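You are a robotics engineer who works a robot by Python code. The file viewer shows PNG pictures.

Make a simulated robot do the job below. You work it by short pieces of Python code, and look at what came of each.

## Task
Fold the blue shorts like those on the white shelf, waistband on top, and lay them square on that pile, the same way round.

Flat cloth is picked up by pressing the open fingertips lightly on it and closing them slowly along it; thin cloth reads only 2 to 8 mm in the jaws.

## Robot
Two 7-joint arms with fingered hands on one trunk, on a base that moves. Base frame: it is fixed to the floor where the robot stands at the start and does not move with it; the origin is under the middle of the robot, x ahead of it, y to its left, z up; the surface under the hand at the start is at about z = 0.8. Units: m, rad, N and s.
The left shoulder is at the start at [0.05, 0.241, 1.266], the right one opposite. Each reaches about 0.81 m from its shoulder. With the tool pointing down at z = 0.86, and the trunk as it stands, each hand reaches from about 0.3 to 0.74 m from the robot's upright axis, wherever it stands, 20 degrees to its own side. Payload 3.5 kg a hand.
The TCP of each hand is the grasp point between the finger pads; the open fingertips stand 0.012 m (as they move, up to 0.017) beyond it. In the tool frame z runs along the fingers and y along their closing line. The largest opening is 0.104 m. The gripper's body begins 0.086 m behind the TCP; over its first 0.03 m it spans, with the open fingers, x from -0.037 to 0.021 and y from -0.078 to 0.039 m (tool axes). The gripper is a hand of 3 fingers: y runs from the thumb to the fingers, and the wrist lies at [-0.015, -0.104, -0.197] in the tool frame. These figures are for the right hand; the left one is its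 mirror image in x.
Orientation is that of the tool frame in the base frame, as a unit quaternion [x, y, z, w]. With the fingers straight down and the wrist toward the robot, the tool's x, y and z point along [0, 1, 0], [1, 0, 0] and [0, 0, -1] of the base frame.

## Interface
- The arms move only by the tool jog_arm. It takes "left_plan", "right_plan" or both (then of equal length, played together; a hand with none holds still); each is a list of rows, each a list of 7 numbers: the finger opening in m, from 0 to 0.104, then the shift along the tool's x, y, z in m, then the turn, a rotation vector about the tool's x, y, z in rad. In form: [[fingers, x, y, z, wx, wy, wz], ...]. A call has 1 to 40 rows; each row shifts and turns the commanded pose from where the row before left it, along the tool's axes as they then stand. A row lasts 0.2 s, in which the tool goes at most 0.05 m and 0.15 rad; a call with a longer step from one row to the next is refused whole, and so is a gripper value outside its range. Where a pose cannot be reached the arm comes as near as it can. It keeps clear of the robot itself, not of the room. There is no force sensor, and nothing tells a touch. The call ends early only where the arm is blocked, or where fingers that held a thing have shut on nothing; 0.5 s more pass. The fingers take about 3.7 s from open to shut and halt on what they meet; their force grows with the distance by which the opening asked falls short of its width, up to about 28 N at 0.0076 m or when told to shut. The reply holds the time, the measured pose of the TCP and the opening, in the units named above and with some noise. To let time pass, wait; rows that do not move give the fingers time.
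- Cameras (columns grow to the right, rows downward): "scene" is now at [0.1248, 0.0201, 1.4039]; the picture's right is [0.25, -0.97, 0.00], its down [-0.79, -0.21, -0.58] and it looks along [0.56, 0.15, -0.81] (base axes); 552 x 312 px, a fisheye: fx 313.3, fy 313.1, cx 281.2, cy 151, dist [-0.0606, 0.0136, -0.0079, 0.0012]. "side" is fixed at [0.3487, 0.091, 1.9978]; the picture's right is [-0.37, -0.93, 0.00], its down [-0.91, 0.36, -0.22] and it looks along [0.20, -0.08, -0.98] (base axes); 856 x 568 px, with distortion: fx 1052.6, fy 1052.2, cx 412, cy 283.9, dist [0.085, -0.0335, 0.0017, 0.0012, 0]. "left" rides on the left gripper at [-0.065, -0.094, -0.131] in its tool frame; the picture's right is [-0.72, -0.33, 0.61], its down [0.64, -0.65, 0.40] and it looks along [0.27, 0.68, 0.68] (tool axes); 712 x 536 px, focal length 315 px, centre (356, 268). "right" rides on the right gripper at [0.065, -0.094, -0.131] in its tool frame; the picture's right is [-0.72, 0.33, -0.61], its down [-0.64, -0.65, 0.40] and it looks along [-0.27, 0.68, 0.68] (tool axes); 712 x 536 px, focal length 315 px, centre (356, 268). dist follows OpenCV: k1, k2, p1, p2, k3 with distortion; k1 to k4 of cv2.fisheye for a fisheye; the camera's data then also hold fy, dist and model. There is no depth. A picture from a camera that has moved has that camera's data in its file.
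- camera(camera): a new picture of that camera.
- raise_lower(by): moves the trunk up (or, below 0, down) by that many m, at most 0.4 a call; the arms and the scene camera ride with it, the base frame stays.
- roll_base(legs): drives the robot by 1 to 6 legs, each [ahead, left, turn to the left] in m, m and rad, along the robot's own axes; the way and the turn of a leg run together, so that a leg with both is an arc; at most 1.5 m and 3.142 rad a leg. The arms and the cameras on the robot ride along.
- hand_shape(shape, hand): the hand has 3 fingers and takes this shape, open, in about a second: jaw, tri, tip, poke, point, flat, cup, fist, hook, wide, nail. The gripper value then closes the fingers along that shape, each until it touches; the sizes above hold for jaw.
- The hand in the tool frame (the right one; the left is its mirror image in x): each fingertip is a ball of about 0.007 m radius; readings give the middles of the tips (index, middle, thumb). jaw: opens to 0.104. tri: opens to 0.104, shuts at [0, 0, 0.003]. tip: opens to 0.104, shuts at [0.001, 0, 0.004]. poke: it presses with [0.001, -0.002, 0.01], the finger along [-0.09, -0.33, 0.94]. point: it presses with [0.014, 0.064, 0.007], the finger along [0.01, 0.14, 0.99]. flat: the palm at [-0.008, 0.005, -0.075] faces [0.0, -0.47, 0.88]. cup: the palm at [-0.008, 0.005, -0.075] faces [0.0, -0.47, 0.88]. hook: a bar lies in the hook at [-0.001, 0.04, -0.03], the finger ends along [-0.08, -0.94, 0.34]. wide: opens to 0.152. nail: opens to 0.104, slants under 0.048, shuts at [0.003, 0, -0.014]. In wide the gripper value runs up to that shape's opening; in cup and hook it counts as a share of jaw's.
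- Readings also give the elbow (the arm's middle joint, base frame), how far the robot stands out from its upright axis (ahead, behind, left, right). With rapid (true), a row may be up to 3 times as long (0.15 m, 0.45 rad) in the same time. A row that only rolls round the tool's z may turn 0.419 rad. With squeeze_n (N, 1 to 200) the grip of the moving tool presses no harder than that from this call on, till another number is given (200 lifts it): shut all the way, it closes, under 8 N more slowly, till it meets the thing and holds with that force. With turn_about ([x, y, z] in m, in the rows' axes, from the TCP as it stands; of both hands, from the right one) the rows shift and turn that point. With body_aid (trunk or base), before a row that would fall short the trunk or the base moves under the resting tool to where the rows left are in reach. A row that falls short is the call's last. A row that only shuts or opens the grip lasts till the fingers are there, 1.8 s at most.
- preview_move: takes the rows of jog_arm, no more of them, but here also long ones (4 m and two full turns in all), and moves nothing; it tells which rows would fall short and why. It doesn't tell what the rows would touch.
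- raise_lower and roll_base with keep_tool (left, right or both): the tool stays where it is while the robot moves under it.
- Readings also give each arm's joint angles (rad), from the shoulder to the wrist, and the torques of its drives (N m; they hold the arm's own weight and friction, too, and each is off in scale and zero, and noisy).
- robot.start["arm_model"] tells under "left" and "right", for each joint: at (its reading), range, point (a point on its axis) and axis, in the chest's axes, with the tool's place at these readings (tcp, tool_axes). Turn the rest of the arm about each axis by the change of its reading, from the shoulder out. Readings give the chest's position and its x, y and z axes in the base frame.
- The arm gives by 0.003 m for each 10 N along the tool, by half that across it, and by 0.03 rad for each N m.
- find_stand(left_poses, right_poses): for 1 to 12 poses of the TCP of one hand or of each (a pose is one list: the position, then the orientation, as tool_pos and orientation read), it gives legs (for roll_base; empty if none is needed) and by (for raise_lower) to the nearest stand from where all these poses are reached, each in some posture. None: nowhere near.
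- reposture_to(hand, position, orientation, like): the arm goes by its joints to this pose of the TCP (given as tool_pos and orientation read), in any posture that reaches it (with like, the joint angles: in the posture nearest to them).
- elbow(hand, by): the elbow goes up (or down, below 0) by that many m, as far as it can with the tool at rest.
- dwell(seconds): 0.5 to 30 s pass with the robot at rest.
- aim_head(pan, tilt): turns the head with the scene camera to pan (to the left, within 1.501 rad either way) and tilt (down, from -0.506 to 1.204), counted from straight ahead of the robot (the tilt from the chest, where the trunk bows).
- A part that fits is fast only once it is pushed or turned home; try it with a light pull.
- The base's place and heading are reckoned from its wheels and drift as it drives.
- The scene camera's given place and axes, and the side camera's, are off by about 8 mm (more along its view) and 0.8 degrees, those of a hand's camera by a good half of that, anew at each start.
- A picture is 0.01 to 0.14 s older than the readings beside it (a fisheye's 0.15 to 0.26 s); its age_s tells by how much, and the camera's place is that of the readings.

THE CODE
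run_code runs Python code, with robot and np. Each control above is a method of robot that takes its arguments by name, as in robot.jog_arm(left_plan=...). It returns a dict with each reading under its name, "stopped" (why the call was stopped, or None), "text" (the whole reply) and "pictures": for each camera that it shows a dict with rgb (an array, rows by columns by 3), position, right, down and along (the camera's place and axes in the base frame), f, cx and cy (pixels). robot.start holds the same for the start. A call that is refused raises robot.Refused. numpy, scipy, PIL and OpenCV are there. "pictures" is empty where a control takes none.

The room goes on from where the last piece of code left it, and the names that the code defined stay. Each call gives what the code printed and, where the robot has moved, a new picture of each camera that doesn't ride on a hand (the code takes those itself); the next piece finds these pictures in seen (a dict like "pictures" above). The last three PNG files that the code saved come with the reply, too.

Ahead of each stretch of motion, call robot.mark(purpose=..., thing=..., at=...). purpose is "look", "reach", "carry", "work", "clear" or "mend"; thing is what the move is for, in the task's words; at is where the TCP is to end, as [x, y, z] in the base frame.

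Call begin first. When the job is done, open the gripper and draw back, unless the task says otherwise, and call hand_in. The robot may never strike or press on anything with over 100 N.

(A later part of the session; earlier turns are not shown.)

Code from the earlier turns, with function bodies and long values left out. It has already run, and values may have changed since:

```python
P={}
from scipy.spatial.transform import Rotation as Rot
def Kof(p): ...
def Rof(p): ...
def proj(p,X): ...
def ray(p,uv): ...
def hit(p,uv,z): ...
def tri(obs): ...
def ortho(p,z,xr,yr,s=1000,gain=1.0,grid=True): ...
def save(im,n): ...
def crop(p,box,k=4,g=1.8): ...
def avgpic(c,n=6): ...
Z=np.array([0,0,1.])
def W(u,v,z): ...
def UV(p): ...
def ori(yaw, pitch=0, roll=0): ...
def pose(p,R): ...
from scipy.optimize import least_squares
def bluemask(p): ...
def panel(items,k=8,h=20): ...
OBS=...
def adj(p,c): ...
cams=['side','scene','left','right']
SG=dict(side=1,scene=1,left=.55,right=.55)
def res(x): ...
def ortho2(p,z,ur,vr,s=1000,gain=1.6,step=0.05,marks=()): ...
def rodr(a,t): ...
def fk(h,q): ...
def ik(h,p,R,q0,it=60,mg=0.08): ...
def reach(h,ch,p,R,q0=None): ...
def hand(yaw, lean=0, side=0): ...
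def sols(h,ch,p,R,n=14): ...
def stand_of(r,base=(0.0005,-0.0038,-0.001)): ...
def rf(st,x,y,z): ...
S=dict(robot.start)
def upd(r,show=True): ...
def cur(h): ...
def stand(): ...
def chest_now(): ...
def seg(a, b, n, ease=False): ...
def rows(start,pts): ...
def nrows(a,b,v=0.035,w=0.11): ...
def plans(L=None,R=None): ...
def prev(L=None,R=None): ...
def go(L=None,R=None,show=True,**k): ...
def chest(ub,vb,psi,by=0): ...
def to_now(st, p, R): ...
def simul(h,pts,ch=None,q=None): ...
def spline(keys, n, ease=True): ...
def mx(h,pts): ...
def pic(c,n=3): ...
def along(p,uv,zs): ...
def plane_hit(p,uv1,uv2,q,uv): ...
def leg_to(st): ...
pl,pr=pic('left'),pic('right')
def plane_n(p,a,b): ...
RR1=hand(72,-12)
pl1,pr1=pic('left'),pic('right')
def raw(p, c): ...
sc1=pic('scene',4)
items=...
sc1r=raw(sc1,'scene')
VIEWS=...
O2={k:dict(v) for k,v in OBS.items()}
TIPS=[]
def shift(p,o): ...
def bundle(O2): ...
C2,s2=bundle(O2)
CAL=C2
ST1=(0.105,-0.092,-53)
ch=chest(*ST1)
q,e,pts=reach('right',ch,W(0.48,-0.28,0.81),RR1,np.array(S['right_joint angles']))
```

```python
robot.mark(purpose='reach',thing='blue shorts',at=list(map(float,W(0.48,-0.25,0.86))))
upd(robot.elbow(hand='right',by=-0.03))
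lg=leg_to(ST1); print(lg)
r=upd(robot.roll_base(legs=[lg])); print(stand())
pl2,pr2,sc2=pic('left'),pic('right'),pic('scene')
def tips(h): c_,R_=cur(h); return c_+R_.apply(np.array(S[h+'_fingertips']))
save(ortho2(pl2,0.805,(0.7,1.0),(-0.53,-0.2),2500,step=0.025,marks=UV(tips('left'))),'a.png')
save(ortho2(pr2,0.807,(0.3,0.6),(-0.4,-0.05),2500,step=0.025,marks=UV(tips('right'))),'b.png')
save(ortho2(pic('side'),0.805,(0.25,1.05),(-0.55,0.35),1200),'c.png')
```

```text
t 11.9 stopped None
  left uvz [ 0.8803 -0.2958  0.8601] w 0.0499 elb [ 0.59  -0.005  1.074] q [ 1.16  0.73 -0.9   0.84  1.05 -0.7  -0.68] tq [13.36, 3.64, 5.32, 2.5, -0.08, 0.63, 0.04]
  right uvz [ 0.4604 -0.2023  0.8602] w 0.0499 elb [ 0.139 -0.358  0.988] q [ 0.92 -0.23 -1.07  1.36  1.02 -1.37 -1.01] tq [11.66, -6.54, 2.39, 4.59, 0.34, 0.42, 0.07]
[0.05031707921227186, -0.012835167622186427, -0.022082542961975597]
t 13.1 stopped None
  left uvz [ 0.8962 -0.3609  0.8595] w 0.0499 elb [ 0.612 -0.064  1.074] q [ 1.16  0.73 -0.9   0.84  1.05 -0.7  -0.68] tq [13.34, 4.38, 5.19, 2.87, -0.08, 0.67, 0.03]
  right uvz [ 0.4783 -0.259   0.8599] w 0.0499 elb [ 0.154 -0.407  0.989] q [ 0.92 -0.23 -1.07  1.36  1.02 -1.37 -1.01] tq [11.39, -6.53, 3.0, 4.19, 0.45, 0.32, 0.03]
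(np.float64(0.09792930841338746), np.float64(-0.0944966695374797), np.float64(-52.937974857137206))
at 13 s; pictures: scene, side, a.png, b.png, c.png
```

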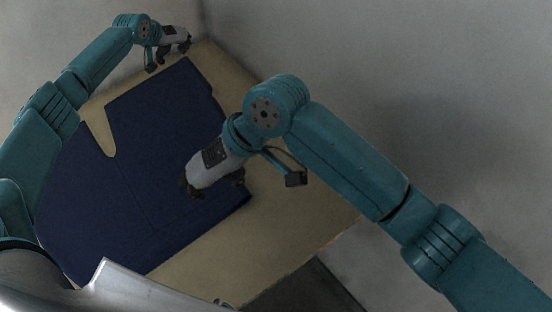

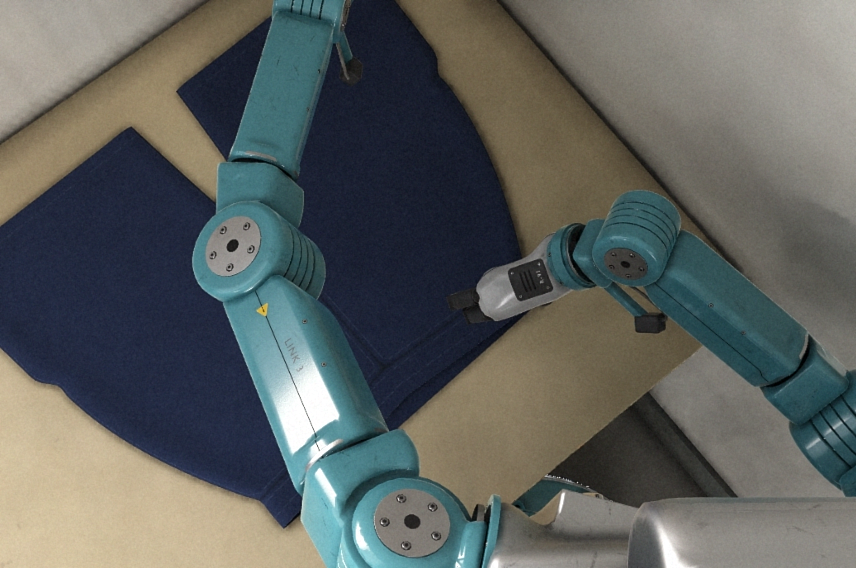

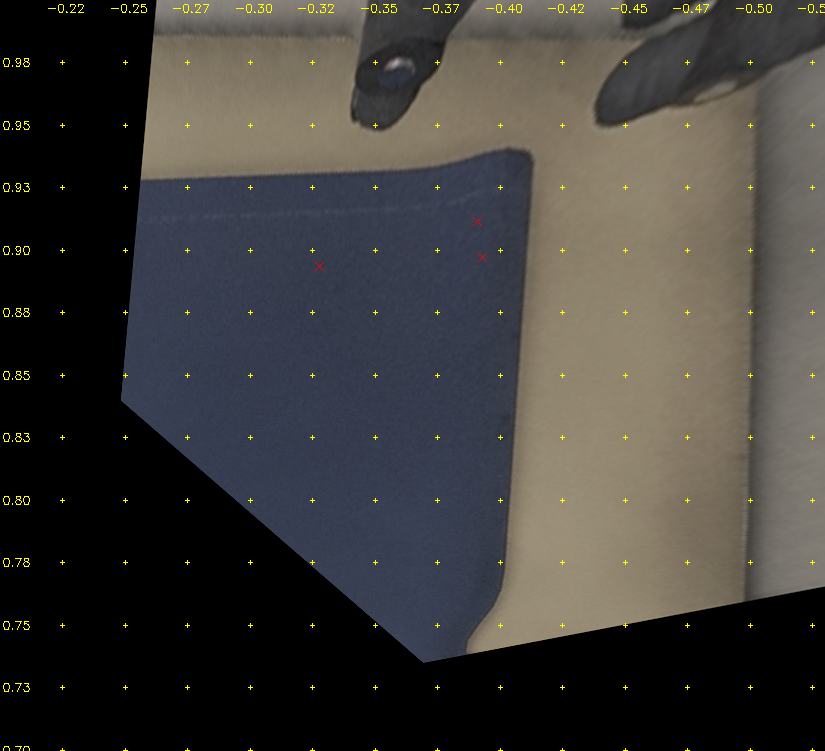

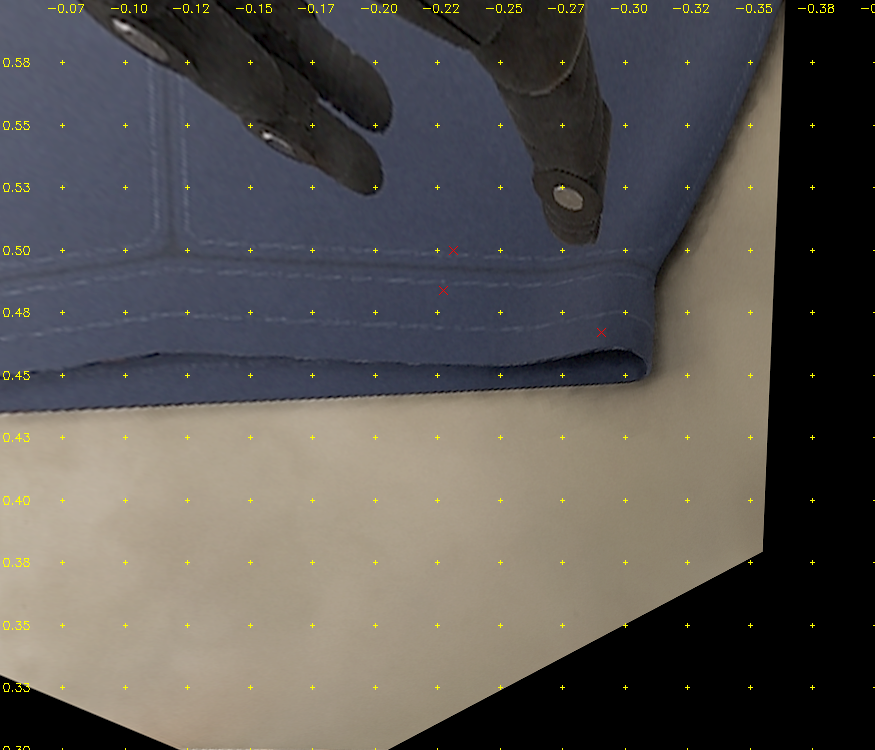

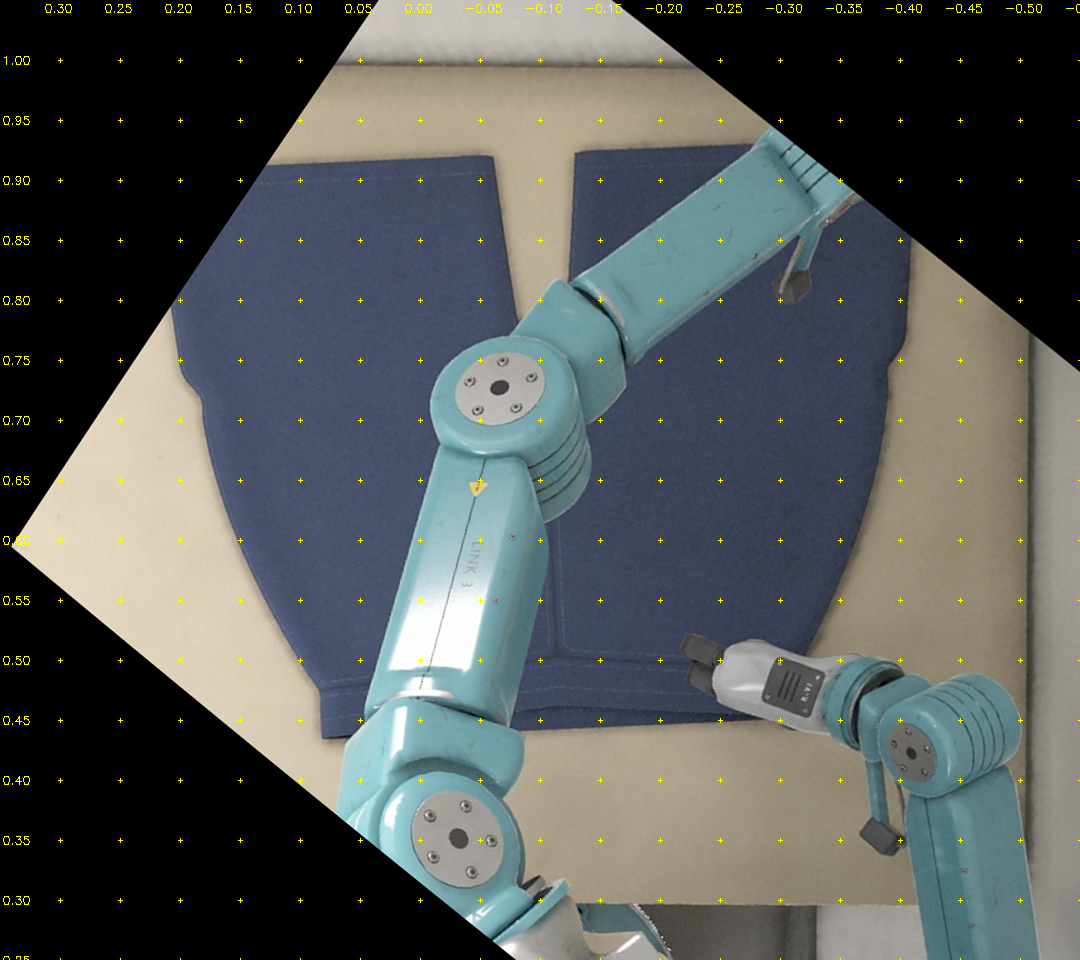

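```python
def level(h,yaw,lean):
    t=np.array(S[h+'_fingertips']); best=min(np.arange(-10,10,0.25),key=lambda s_:abs(hand(yaw,lean,s_).apply(t[0]-t[2])[2])); return best
def fz(h,tq0):
    c_,A=chest_now(); q=np.array(S[h+'_joint angles']); pp,RR,pts,axs=fk(h,q)
    J=np.cross(axs,pp-pts)@A.T; dt=np.array(S[h+'_joint torques'])-tq0; w=1/np.array([.5,.6,.5,.35,.1,.1,.05])
    F=np.linalg.lstsq(J*w[:,None],-dt*w,rcond=None)[0]; f1=np.linalg.lstsq((J[:,2]*w)[:,None],-dt*w,rcond=None)[0]
    return np.round(UV(F),1),np.round(f1,1)
TQ={h:np.array(S[h+'_joint torques']) for h in('left','right')}
sL=level('left',-81,31); sR=level('right',75,-12); print(sL,sR)
RL1=hand(-81,31,sL); RR1=hand(75,-12,sR)
def tcp_for(h,R,u,v,zb):
    t=R.apply(np.array(S[h+'_fingertips'])); return W(u,v,zb-t[:,2].min())
gL=tcp_for('left',RL1,0.900,-0.374,0.807); gR=tcp_for('right',RR1,0.477,-0.277,0.807)
Lp=spline([cur('left')+(.05,),(gL+[0,0,0.018],RL1,.05),(gL,RL1,.05)],6); Rp=spline([cur('right')+(.05,),(gR+[0,0,0.018],RR1,.05),(gR,RR1,.05)],6)
r=prev(Lp,Rp)
if 'every row' in r['text']:
    robot.mark(purpose='reach',thing='blue shorts',at=list(map(float,gR)))
    go(Lp,Rp)
    for h in('left','right'): print(h,fz(h,TQ[h]),UV(tips(h)))
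def hands(k=1.5,g=1.7):
    global pl,pr
    pl,pr=pic('left'),pic('right')
    save(crop(pl,(0,0,712,536),k,g),'a.png');save(crop(pr,(0,0,712,536),k,g),'b.png')
hands()
```

```text
4.0 2.0
every row is in reach
left fingertips at the last pose, as now bent (base frame): [[0.981, -0.12, 0.808], [0.994, -0.113, 0.816], [0.958, -0.058, 0.808]]
right fingertips at the last pose, as now bent (base frame): [[0.531, -0.09, 0.807], [0.548, -0.09, 0.811], [0.54, -0.155, 0.807]]
t 14.7 stopped None
  left uvz [ 0.8993 -0.3739  0.8137] w 0.0499 elb [ 0.597 -0.088  1.054] q [ 1.11  0.62 -0.89  0.65  1.1  -0.5  -0.82] tq [11.89, 3.94, 3.83, 2.09, 0.01, 0.32, 0.07]
  right uvz [ 0.4767 -0.2765  0.8132] w 0.0502 elb [ 0.149 -0.432  0.999] q [ 1.   -0.16 -1.22  1.2   1.27 -1.18 -1.2 ] tq [10.46, -4.21, 1.88, 2.67, 0.1, 0.09, 0.06]
  err left [-0.7  0.1  2. ] mm 0.38 deg
  err right [-0.3  0.5  2.2] mm 0.2 deg
left (array([-0.4,  0.5,  3.3]), array([2.7])) [[ 0.9001 -0.4063  0.8089]
 [ 0.9142 -0.4038  0.8179]
 [ 0.8984 -0.3414  0.8096]]
right (array([-0. ,  0.5,  4.1]), array([4.5])) [[ 0.4799 -0.2443  0.8093]
 [ 0.496  -0.2475  0.813 ]
 [ 0.4681 -0.3087  0.8091]]
at 15 s; pictures: scene, side, a.png, b.png
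```

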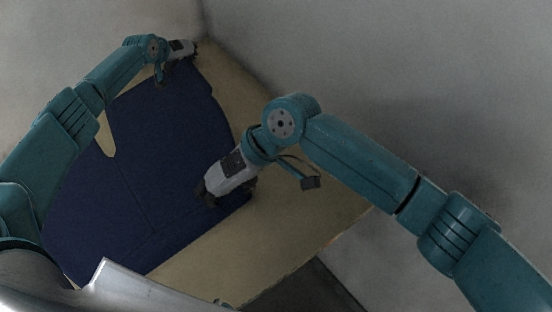

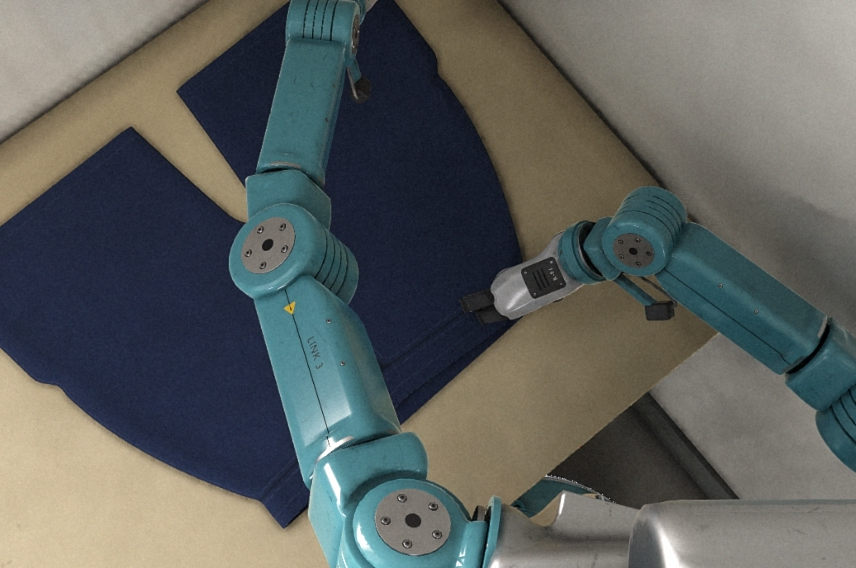

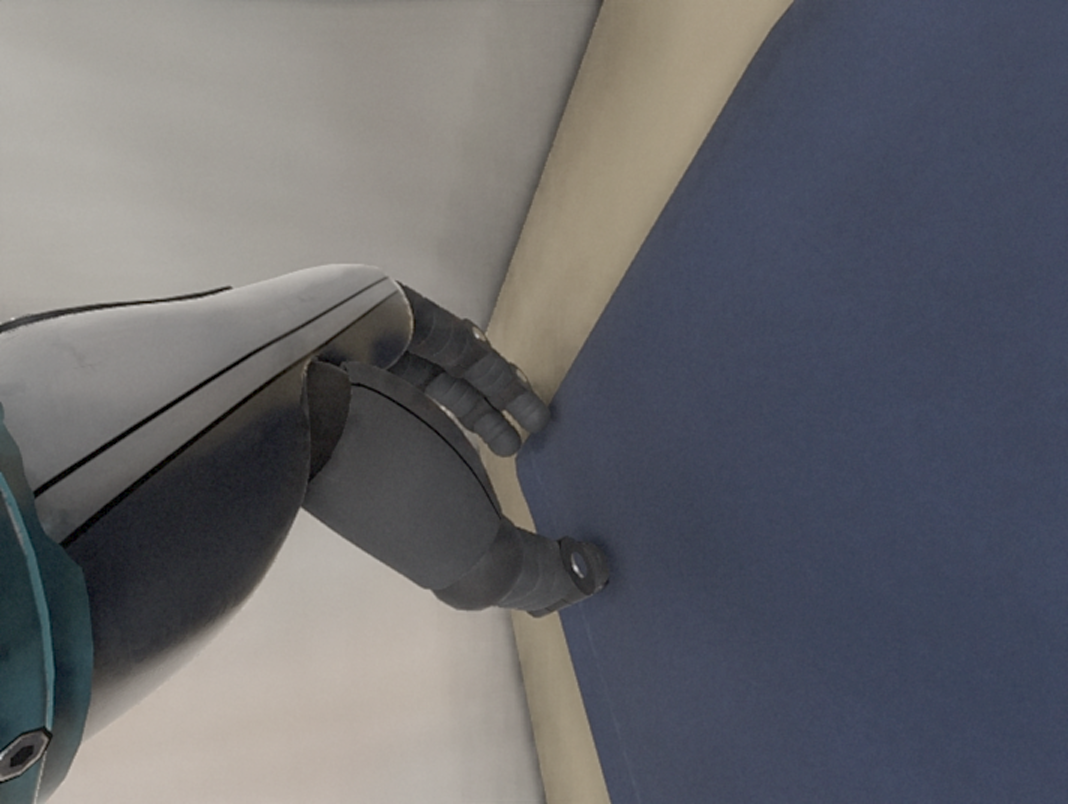

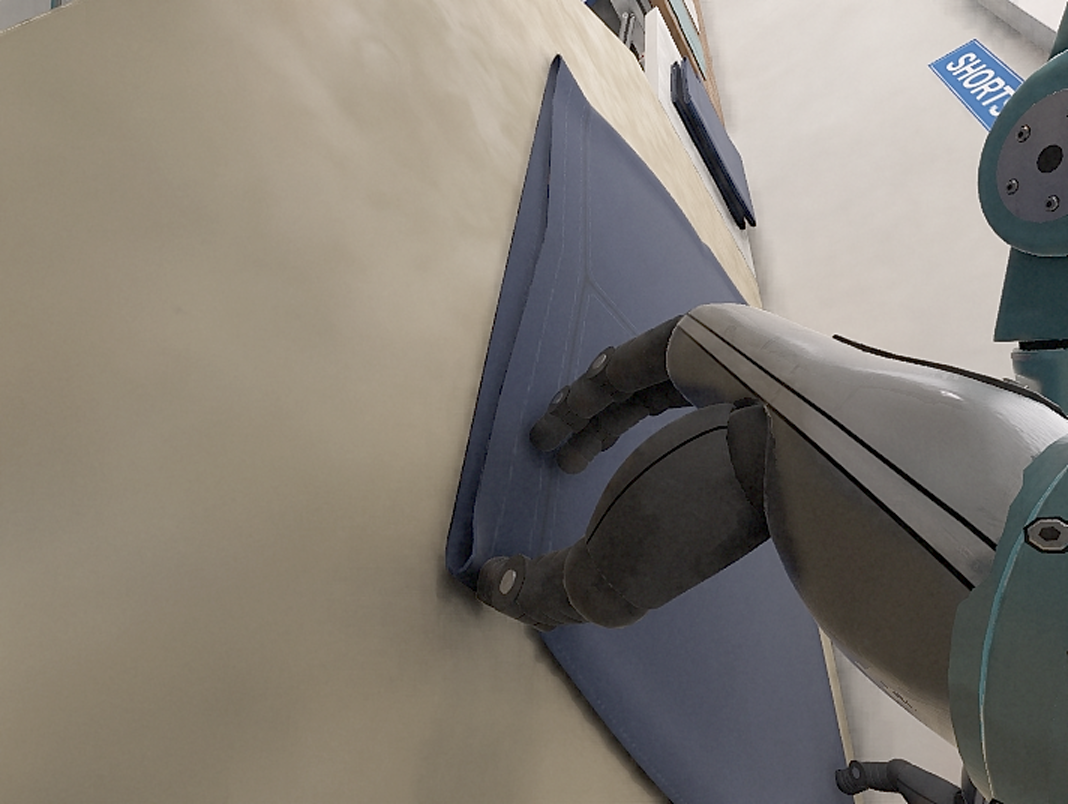

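```python
def relrows(h,steps):
    R=cur(h)[1]; return [[float(g)]+[float(x) for x in R.inv().apply(d)]+[0,0,0] for g,d in steps]
def ydir(h):
    y=cur(h)[1].apply([0,1,0]); y[2]=0; return y/np.linalg.norm(y)
gs=list(np.linspace(0.045,0.0,10))
stL=[(g,-ydir('left')*(0.0025 if i<9 else 0)-Z*(0.0005 if i==0 else 0)) for i,g in enumerate(gs)]+[(0,0*Z)]
stR=[(g,ydir('right')*(0.0025 if i<9 else 0)-Z*(0.0005 if i==0 else 0)) for i,g in enumerate(gs)]+[(0,0*Z)]
robot.mark(purpose='work',thing='blue shorts',at=list(map(float,gR+0.022*ydir('right'))))
r=upd(robot.jog_arm(left_plan=relrows('left',stL),right_plan=relrows('right',stR)))
for h in('left','right'): print(h,fz(h,TQ[h]),UV(tips(h)))
hands()
```

```text
t 17.7 stopped None
  left uvz [ 0.8977 -0.3515  0.8142] w 0.0053 elb [ 0.603 -0.056  1.05 ] q [ 1.05  0.72 -0.88  0.8   1.06 -0.51 -0.73] tq [10.15, 4.51, 4.3, 1.83, 0.0, -0.01, 0.04]
  right uvz [ 0.4825 -0.2539  0.8128] w 0.0066 elb [ 0.166 -0.448  1.034] q [ 1.16 -0.17 -1.49  1.18  1.5  -0.98 -1.13] tq [11.56, -3.82, 2.44, 1.67, 0.09, -0.35, 0.03]
left (array([-0.1, -0.6,  4.3]), array([4.7])) [[ 0.8972 -0.3618  0.8085]
 [ 0.9088 -0.3548  0.8182]
 [ 0.897  -0.3484  0.8132]]
right (array([2.2, 3.5, 1.5]), array([6.])) [[ 0.4794 -0.244   0.8085]
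 [ 0.4947 -0.2468  0.8116]
 [ 0.4799 -0.2603  0.8118]]
at 18 s; pictures: scene, side, a.png, b.png
```

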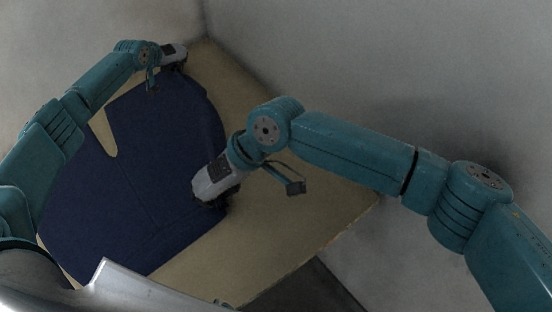

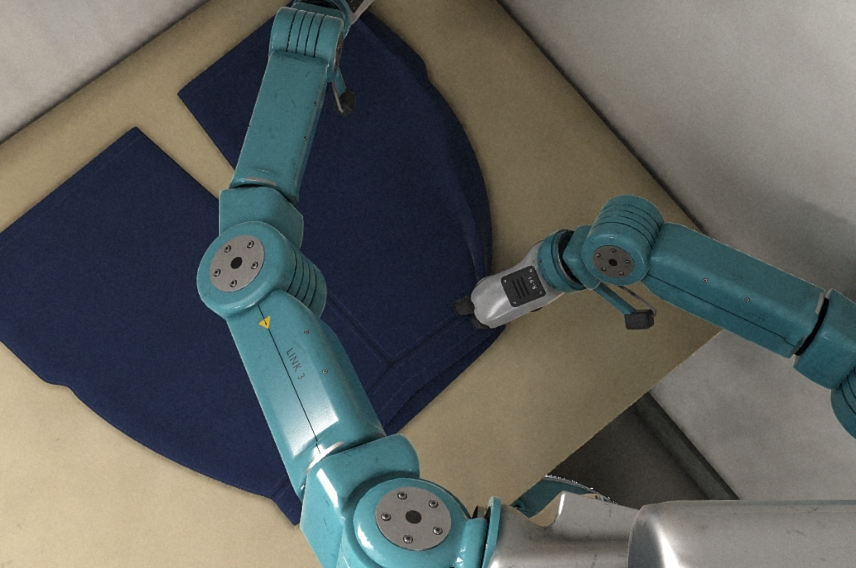

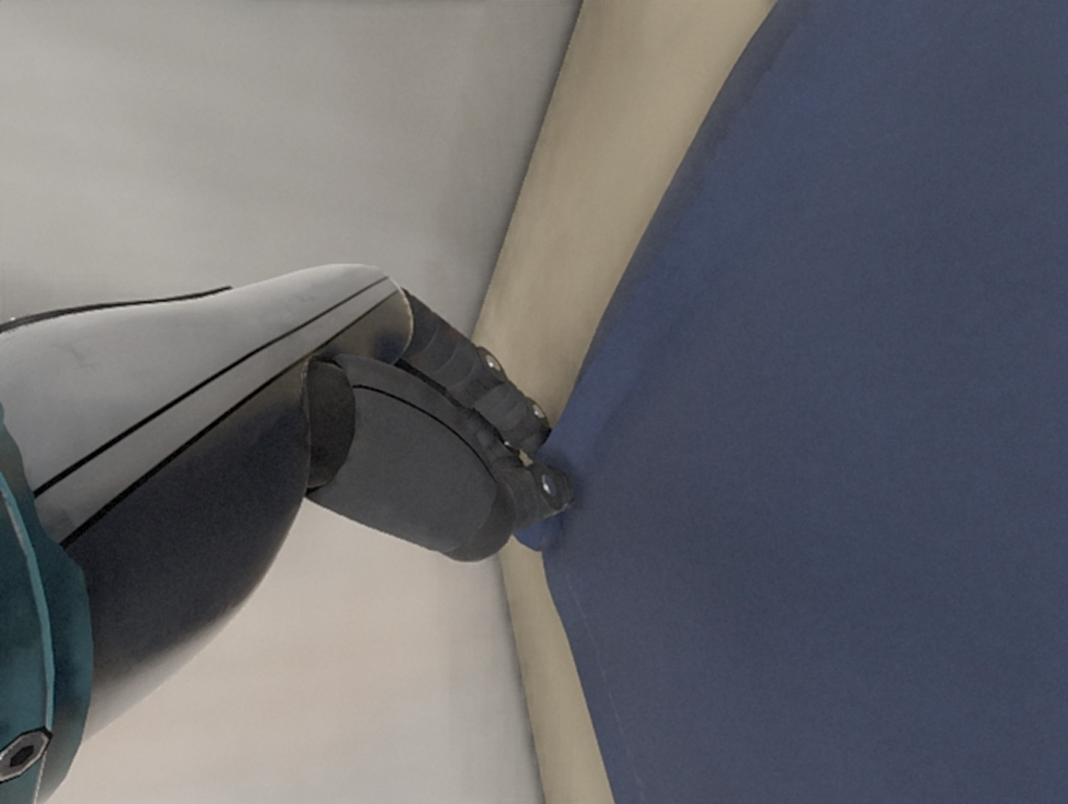

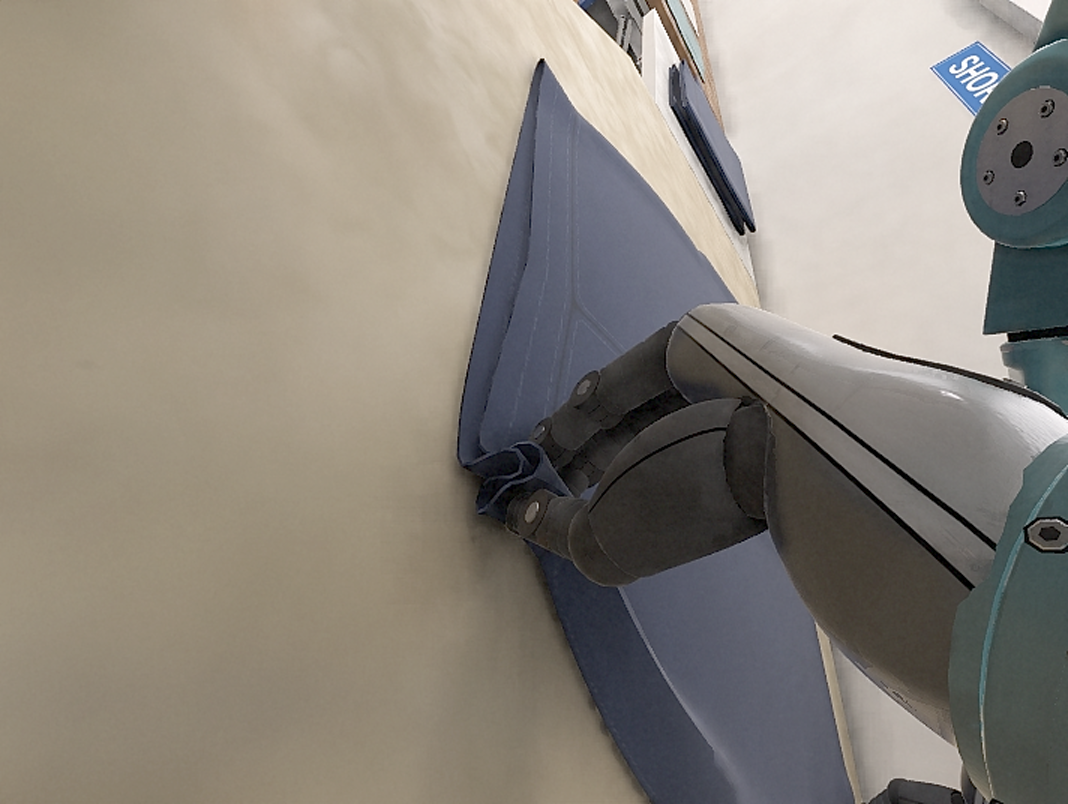

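```python
robot.mark(purpose='work',thing='blue shorts',at=list(map(float,W(0.48,-0.225,0.888))))
upd(robot.elbow(hand='right',by=-0.045))
G0={h:cur(h) for h in('left','right')}
tL=W(0.882,-0.226,1.015); tR=W(0.481,-0.226,0.888)
print(np.linalg.norm(tL-tR),np.linalg.norm(G0['left'][0]-G0['right'][0]))
Lp=spline([G0['left']+(0,),(W(0.893,-0.325,0.895),G0['left'][1],0),(tL,hand(-85,25,4),0)],7)
Rp=spline([G0['right']+(0,),(W(0.482,-0.248,0.845),G0['right'][1],0),(tR,hand(75,-14,2),0)],7)
# keep the hands in step
print([round(np.linalg.norm(a[0]-b[0]),3) for a,b in zip(Lp,Rp)],mx('left',Lp))
r=prev(Lp,Rp)
if 'every row' in r['text'] and mx('left',Lp)[0]<0.05:
    go(Lp,Rp); hands()
```

```text
t 18.6 stopped None
  left uvz [ 0.8978 -0.3516  0.8142] w 0.0053 elb [ 0.603 -0.056  1.05 ] q [ 1.05  0.72 -0.88  0.8   1.06 -0.51 -0.73] tq [10.35, 4.58, 4.26, 2.02, -0.04, -0.07, 0.15]
  right uvz [ 0.4831 -0.2542  0.8135] w 0.0051 elb [ 0.157 -0.414  0.995] q [ 0.96 -0.22 -1.2   1.18  1.21 -1.19 -1.18] tq [9.4, -5.37, 1.59, 2.71, 0.07, -0.44, 0.1]
0.42063047916193613 0.4259795652375827
[np.float64(0.424), np.float64(0.422), np.float64(0.421), np.float64(0.42), np.float64(0.419), np.float64(0.42), np.float64(0.421)] (np.float64(0.041), np.float64(0.036))
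every row is in reach
left fingertips at the last pose, as now bent (base frame): [[0.911, 0.037, 1.007], [0.922, 0.047, 1.015], [0.908, 0.051, 1.012]]
right fingertips at the last pose, as now bent (base frame): [[0.52, -0.064, 0.879], [0.537, -0.062, 0.884], [0.526, -0.08, 0.883]]
t 20.2 stopped stopped in row 6 (right hand): the arm was blocked; the commanded pose is now the measured one
  left uvz [ 0.889  -0.2875  0.9492] w 0.0035 elb [0.626 0.039 1.106] q [ 1.07  1.09 -0.8   1.29  1.19 -0.83 -0.62] tq [10.87, 6.06, 6.94, 2.42, -0.13, 0.89, -0.02]
  right uvz [ 0.4815 -0.2405  0.8597] w 0.0048 elb [ 0.167 -0.445  1.032] q [ 1.14 -0.18 -1.35  1.32  1.34 -1.12 -0.99] tq [12.25, -5.09, 4.65, 3.34, 0.43, 0.32, 0.04]
  err left [  7.  -61.5 -65.8] mm 3.99 deg
  err right [  0.5 -14.5 -28.3] mm 1.25 deg
at 21 s; pictures: scene, side, a.png, b.png
```

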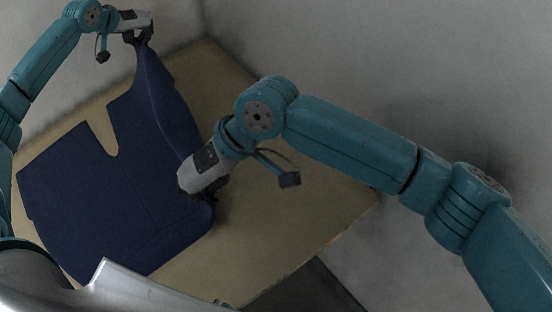

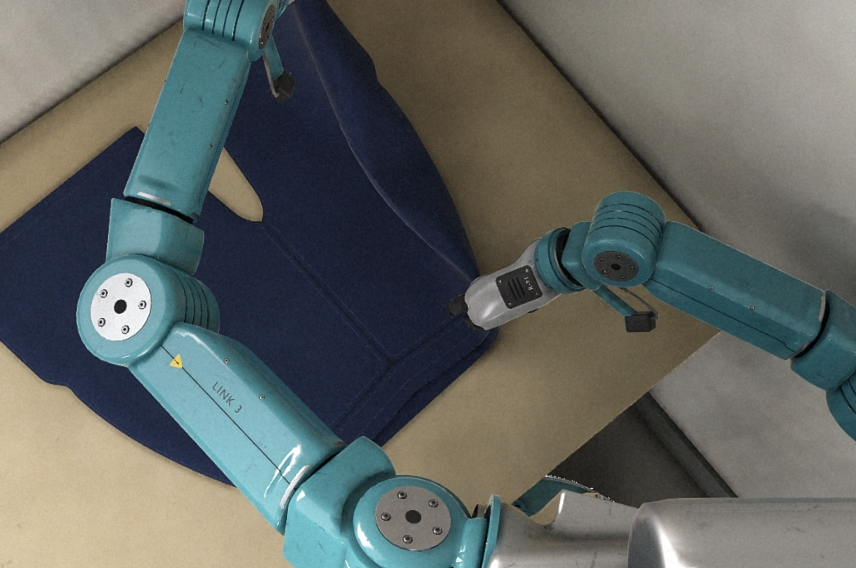

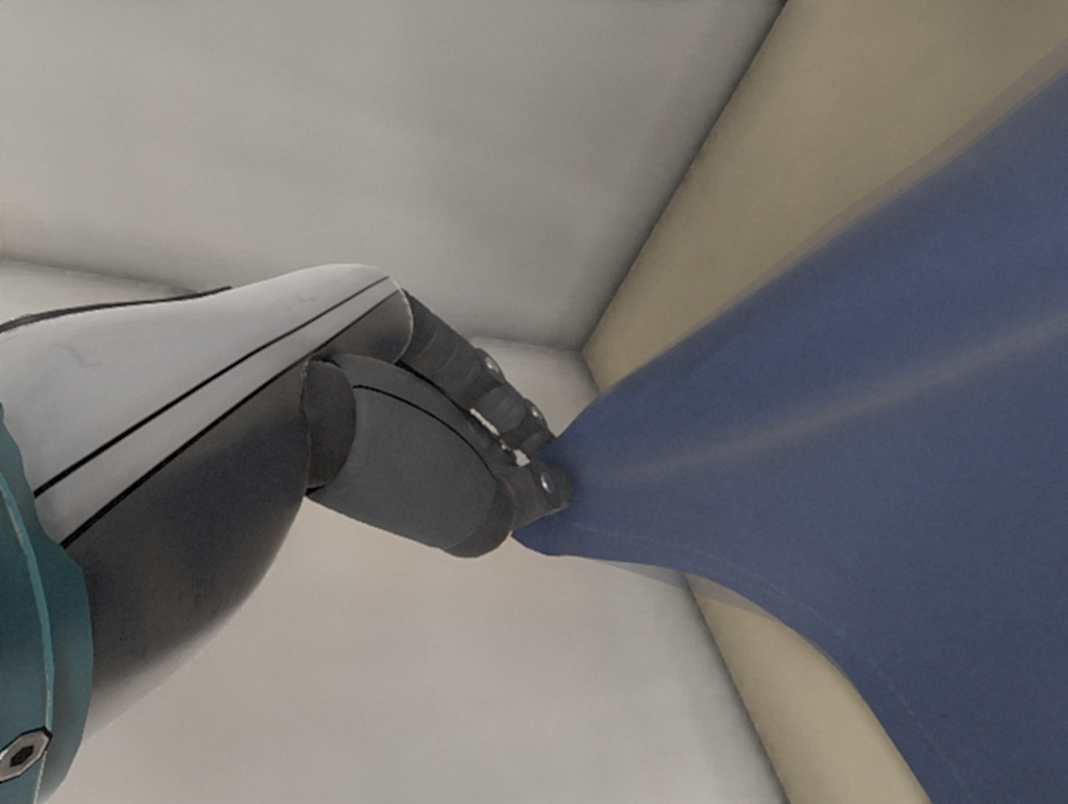

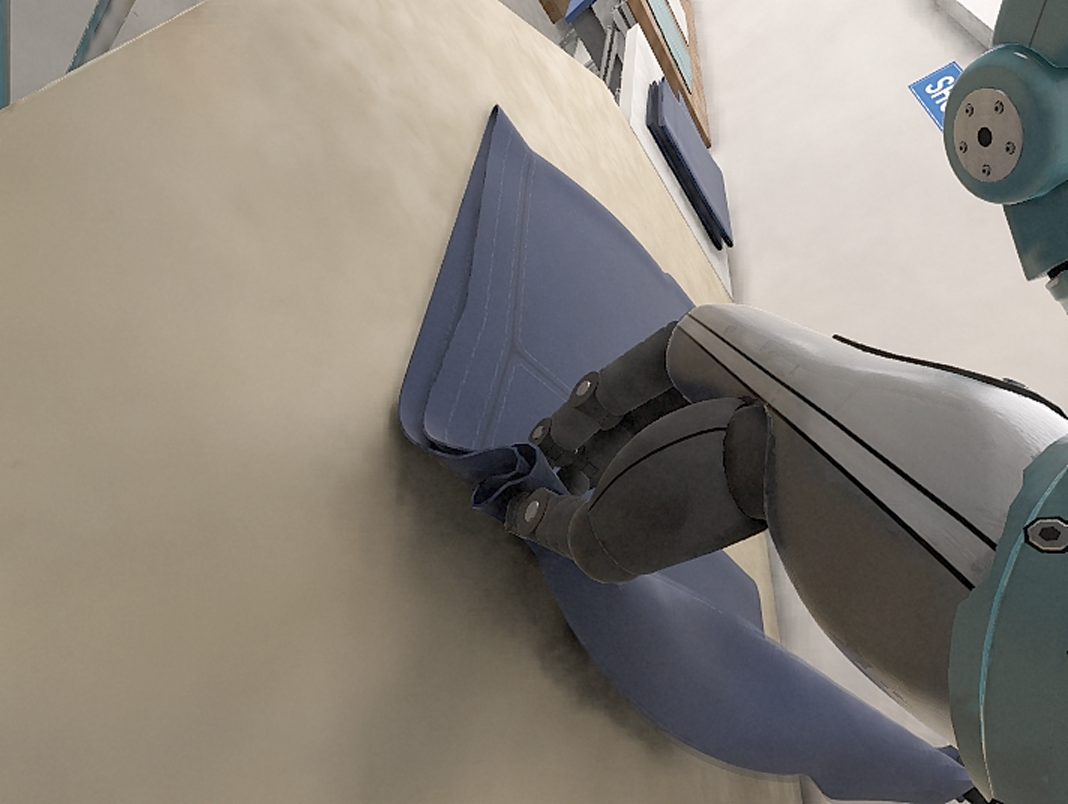

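```python
robot.mark(purpose='work',thing='blue shorts',at=list(map(float,W(0.48,-0.178,0.86))))
s0=stand(); r=upd(robot.roll_base(legs=[leg_to((s0[0],s0[1]+0.065,s0[2]))])); print(stand())
if r['stopped'] is None:
    pR=UV(cur('right')[0]); pLn=UV(cur('left')[0])
    tR=W(0.480,pR[1]-0.003,0.898); tL=W(0.880,-0.200,1.022)
    print(np.linalg.norm(tL-tR))
    Lp=seg(cur('left')+(0,),(tL,hand(-86,24,4),0),4,True); Rp=seg(cur('right')+(0,),(tR,hand(75,-14,2),0),4,True)
    r=prev(Lp,Rp)
    if 'every row' in r['text']:
        robot.mark(purpose='work',thing='blue shorts',at=list(map(float,tR)))
        go(Lp,Rp)
hands()
```

```text
t 22.4 stopped None
  left uvz [ 0.888  -0.2236  0.9483] w 0.0022 elb [0.625 0.103 1.106] q [ 1.07  1.09 -0.8   1.29  1.19 -0.83 -0.62] tq [10.73, 6.19, 7.08, 2.37, -0.12, 0.71, -0.04]
  right uvz [ 0.4806 -0.176   0.8594] w 0.0048 elb [ 0.166 -0.379  1.032] q [ 1.14 -0.18 -1.35  1.32  1.34 -1.12 -0.99] tq [11.74, -5.54, 3.99, 3.17, 0.45, 0.29, 0.06]
(np.float64(0.10054099520414457), np.float64(-0.029953435251406115), np.float64(-53.396341093241865))
0.4193062532015307
every row is in reach
left fingertips at the last pose, as now bent (base frame): [[0.901, 0.059, 1.017], [0.911, 0.071, 1.025], [0.898, 0.074, 1.021]]
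right fingertips at the last pose, as now bent (base frame): [[0.505, -0.019, 0.893], [0.522, -0.017, 0.897], [0.511, -0.035, 0.897]]
t 23.8 stopped None
  left uvz [ 0.8799 -0.1993  1.0213] w 0.0022 elb [0.628 0.117 1.134] q [ 1.19  1.16 -0.74  1.31  1.38 -1.04 -0.73] tq [11.2, 6.12, 6.96, 2.14, -0.07, 0.68, 0.04]
  right uvz [ 0.4793 -0.1787  0.8978] w 0.0048 elb [ 0.17  -0.404  1.067] q [ 1.29 -0.14 -1.42  1.41  1.46 -1.05 -0.91] tq [13.28, -3.55, 4.78, 2.76, 0.47, 0.45, 0.08]
  err left [-0.1  0.7 -0.7] mm 0.21 deg
  err right [-0.7  0.3 -0.2] mm 0.23 deg
at 24 s; pictures: scene, side, a.png, b.png
```

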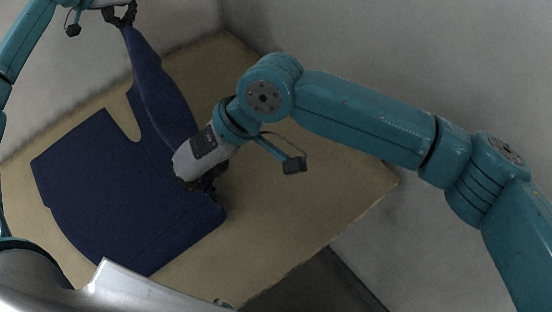

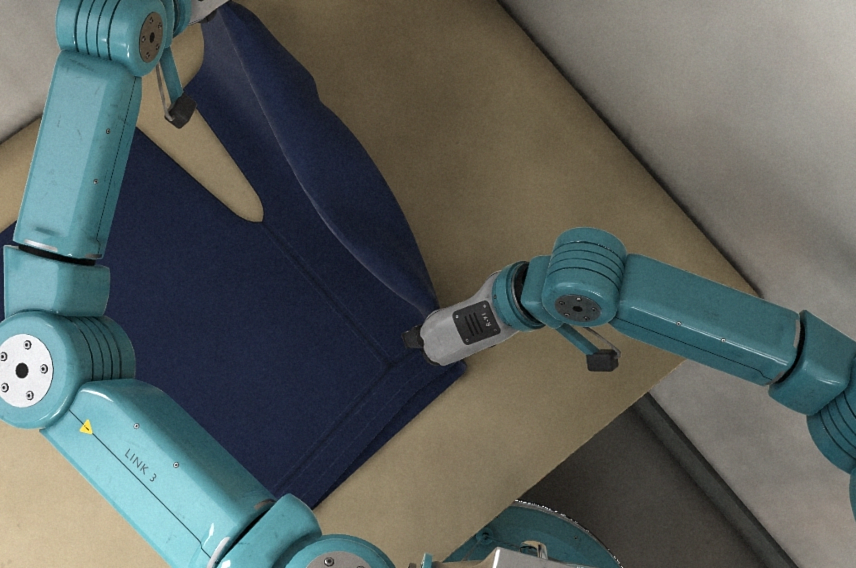

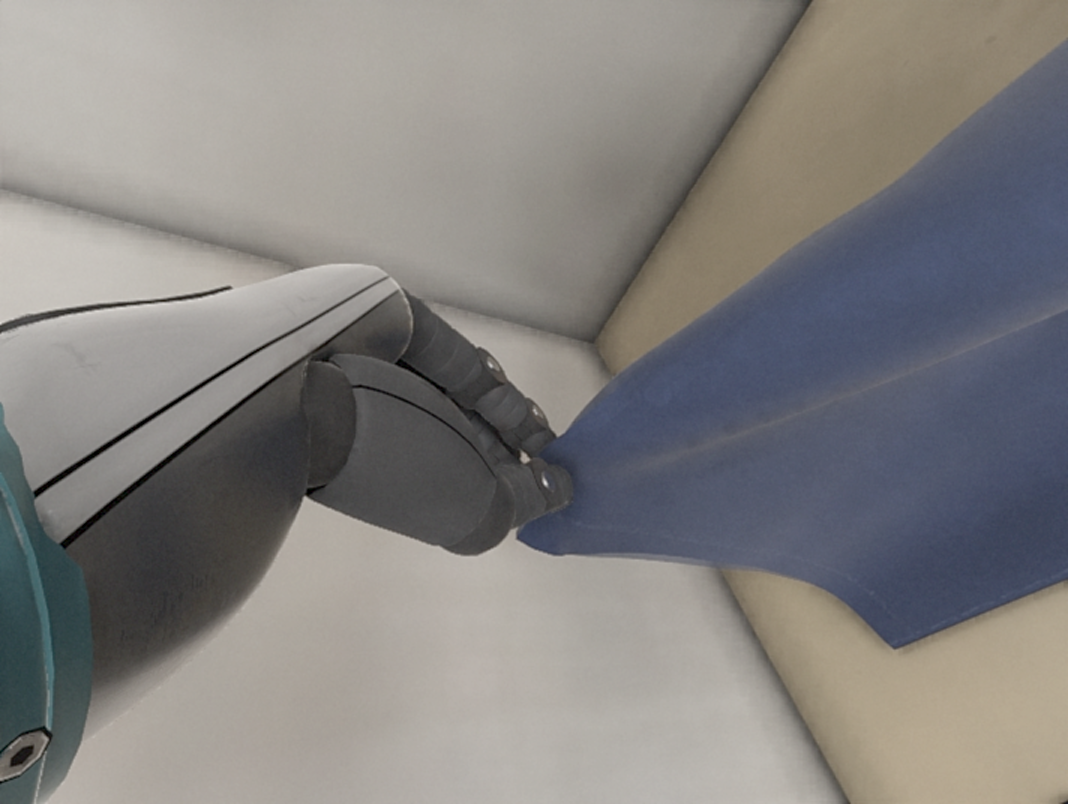

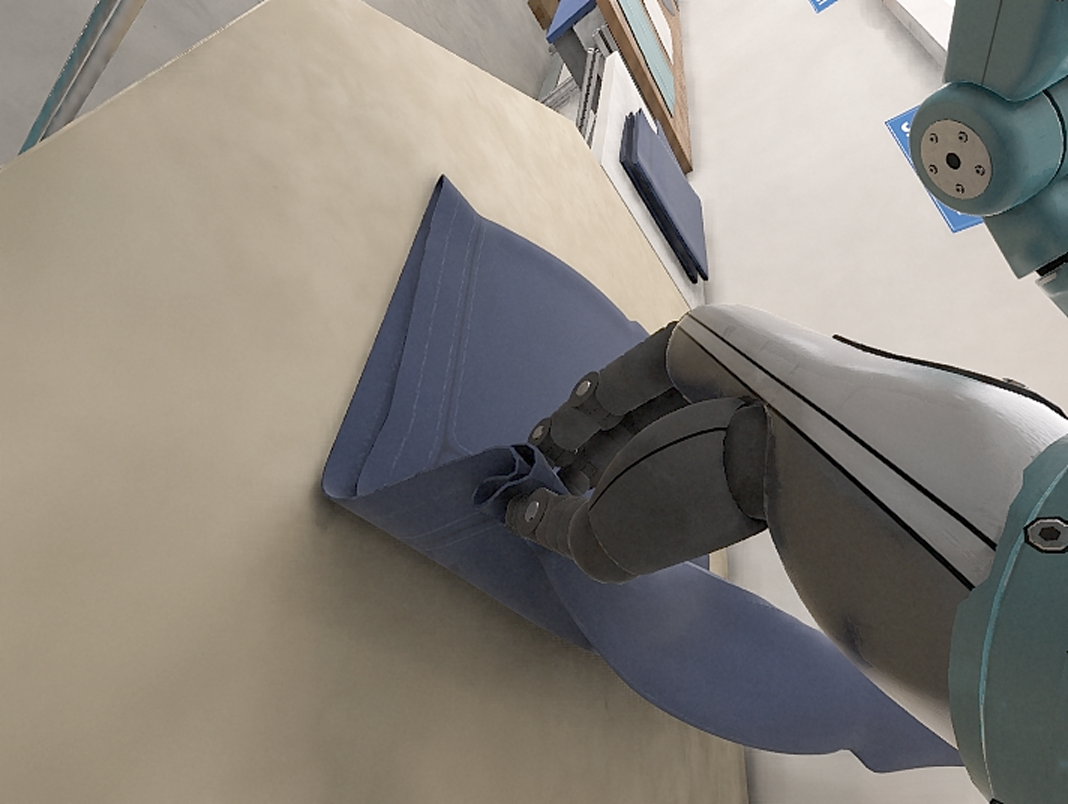

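```python
s0=stand()
def ride(st,p):
    now=stand(); return UV(W(st[0],st[1],0)+Rot.from_euler('z',np.radians(st[2]-now[2])).apply(p-W(now[0],now[1],0)))
ST2=(s0[0]-0.021,s0[1]+0.100,s0[2]+7.5)
print(ride(ST2,cur('left')[0]),ride(ST2,cur('right')[0]))
robot.mark(purpose='work',thing='blue shorts',at=list(map(float,W(*ride(ST2,cur('right')[0])))))
r=upd(robot.roll_base(legs=[leg_to(ST2)])); print(stand())
hands()
sd_=pic('side'); save(ortho2(sd_,0.804,(0.25,1.05),(-0.45,0.4),1200),'c.png')
```

```text
[0.8744 0.0039 1.0213] [ 0.4746 -0.028   0.8978]
t 26.0 stopped None
  left uvz [ 0.8743 -0.0009  1.0223] w 0.0022 elb [0.585 0.282 1.134] q [ 1.19  1.16 -0.74  1.31  1.38 -1.04 -0.73] tq [10.08, 5.84, 7.04, 1.68, 0.06, 0.87, 0.04]
  right uvz [ 0.4747 -0.0296  0.8982] w 0.0048 elb [ 0.195 -0.292  1.068] q [ 1.29 -0.14 -1.42  1.4   1.46 -1.05 -0.91] tq [12.08, -4.42, 4.84, 2.35, 0.29, 0.37, 0.05]
(np.float64(0.08132436685551826), np.float64(0.07312425969231473), np.float64(-45.947889756541166))
at 28 s; pictures: scene, side, a.png, b.png, c.png
```

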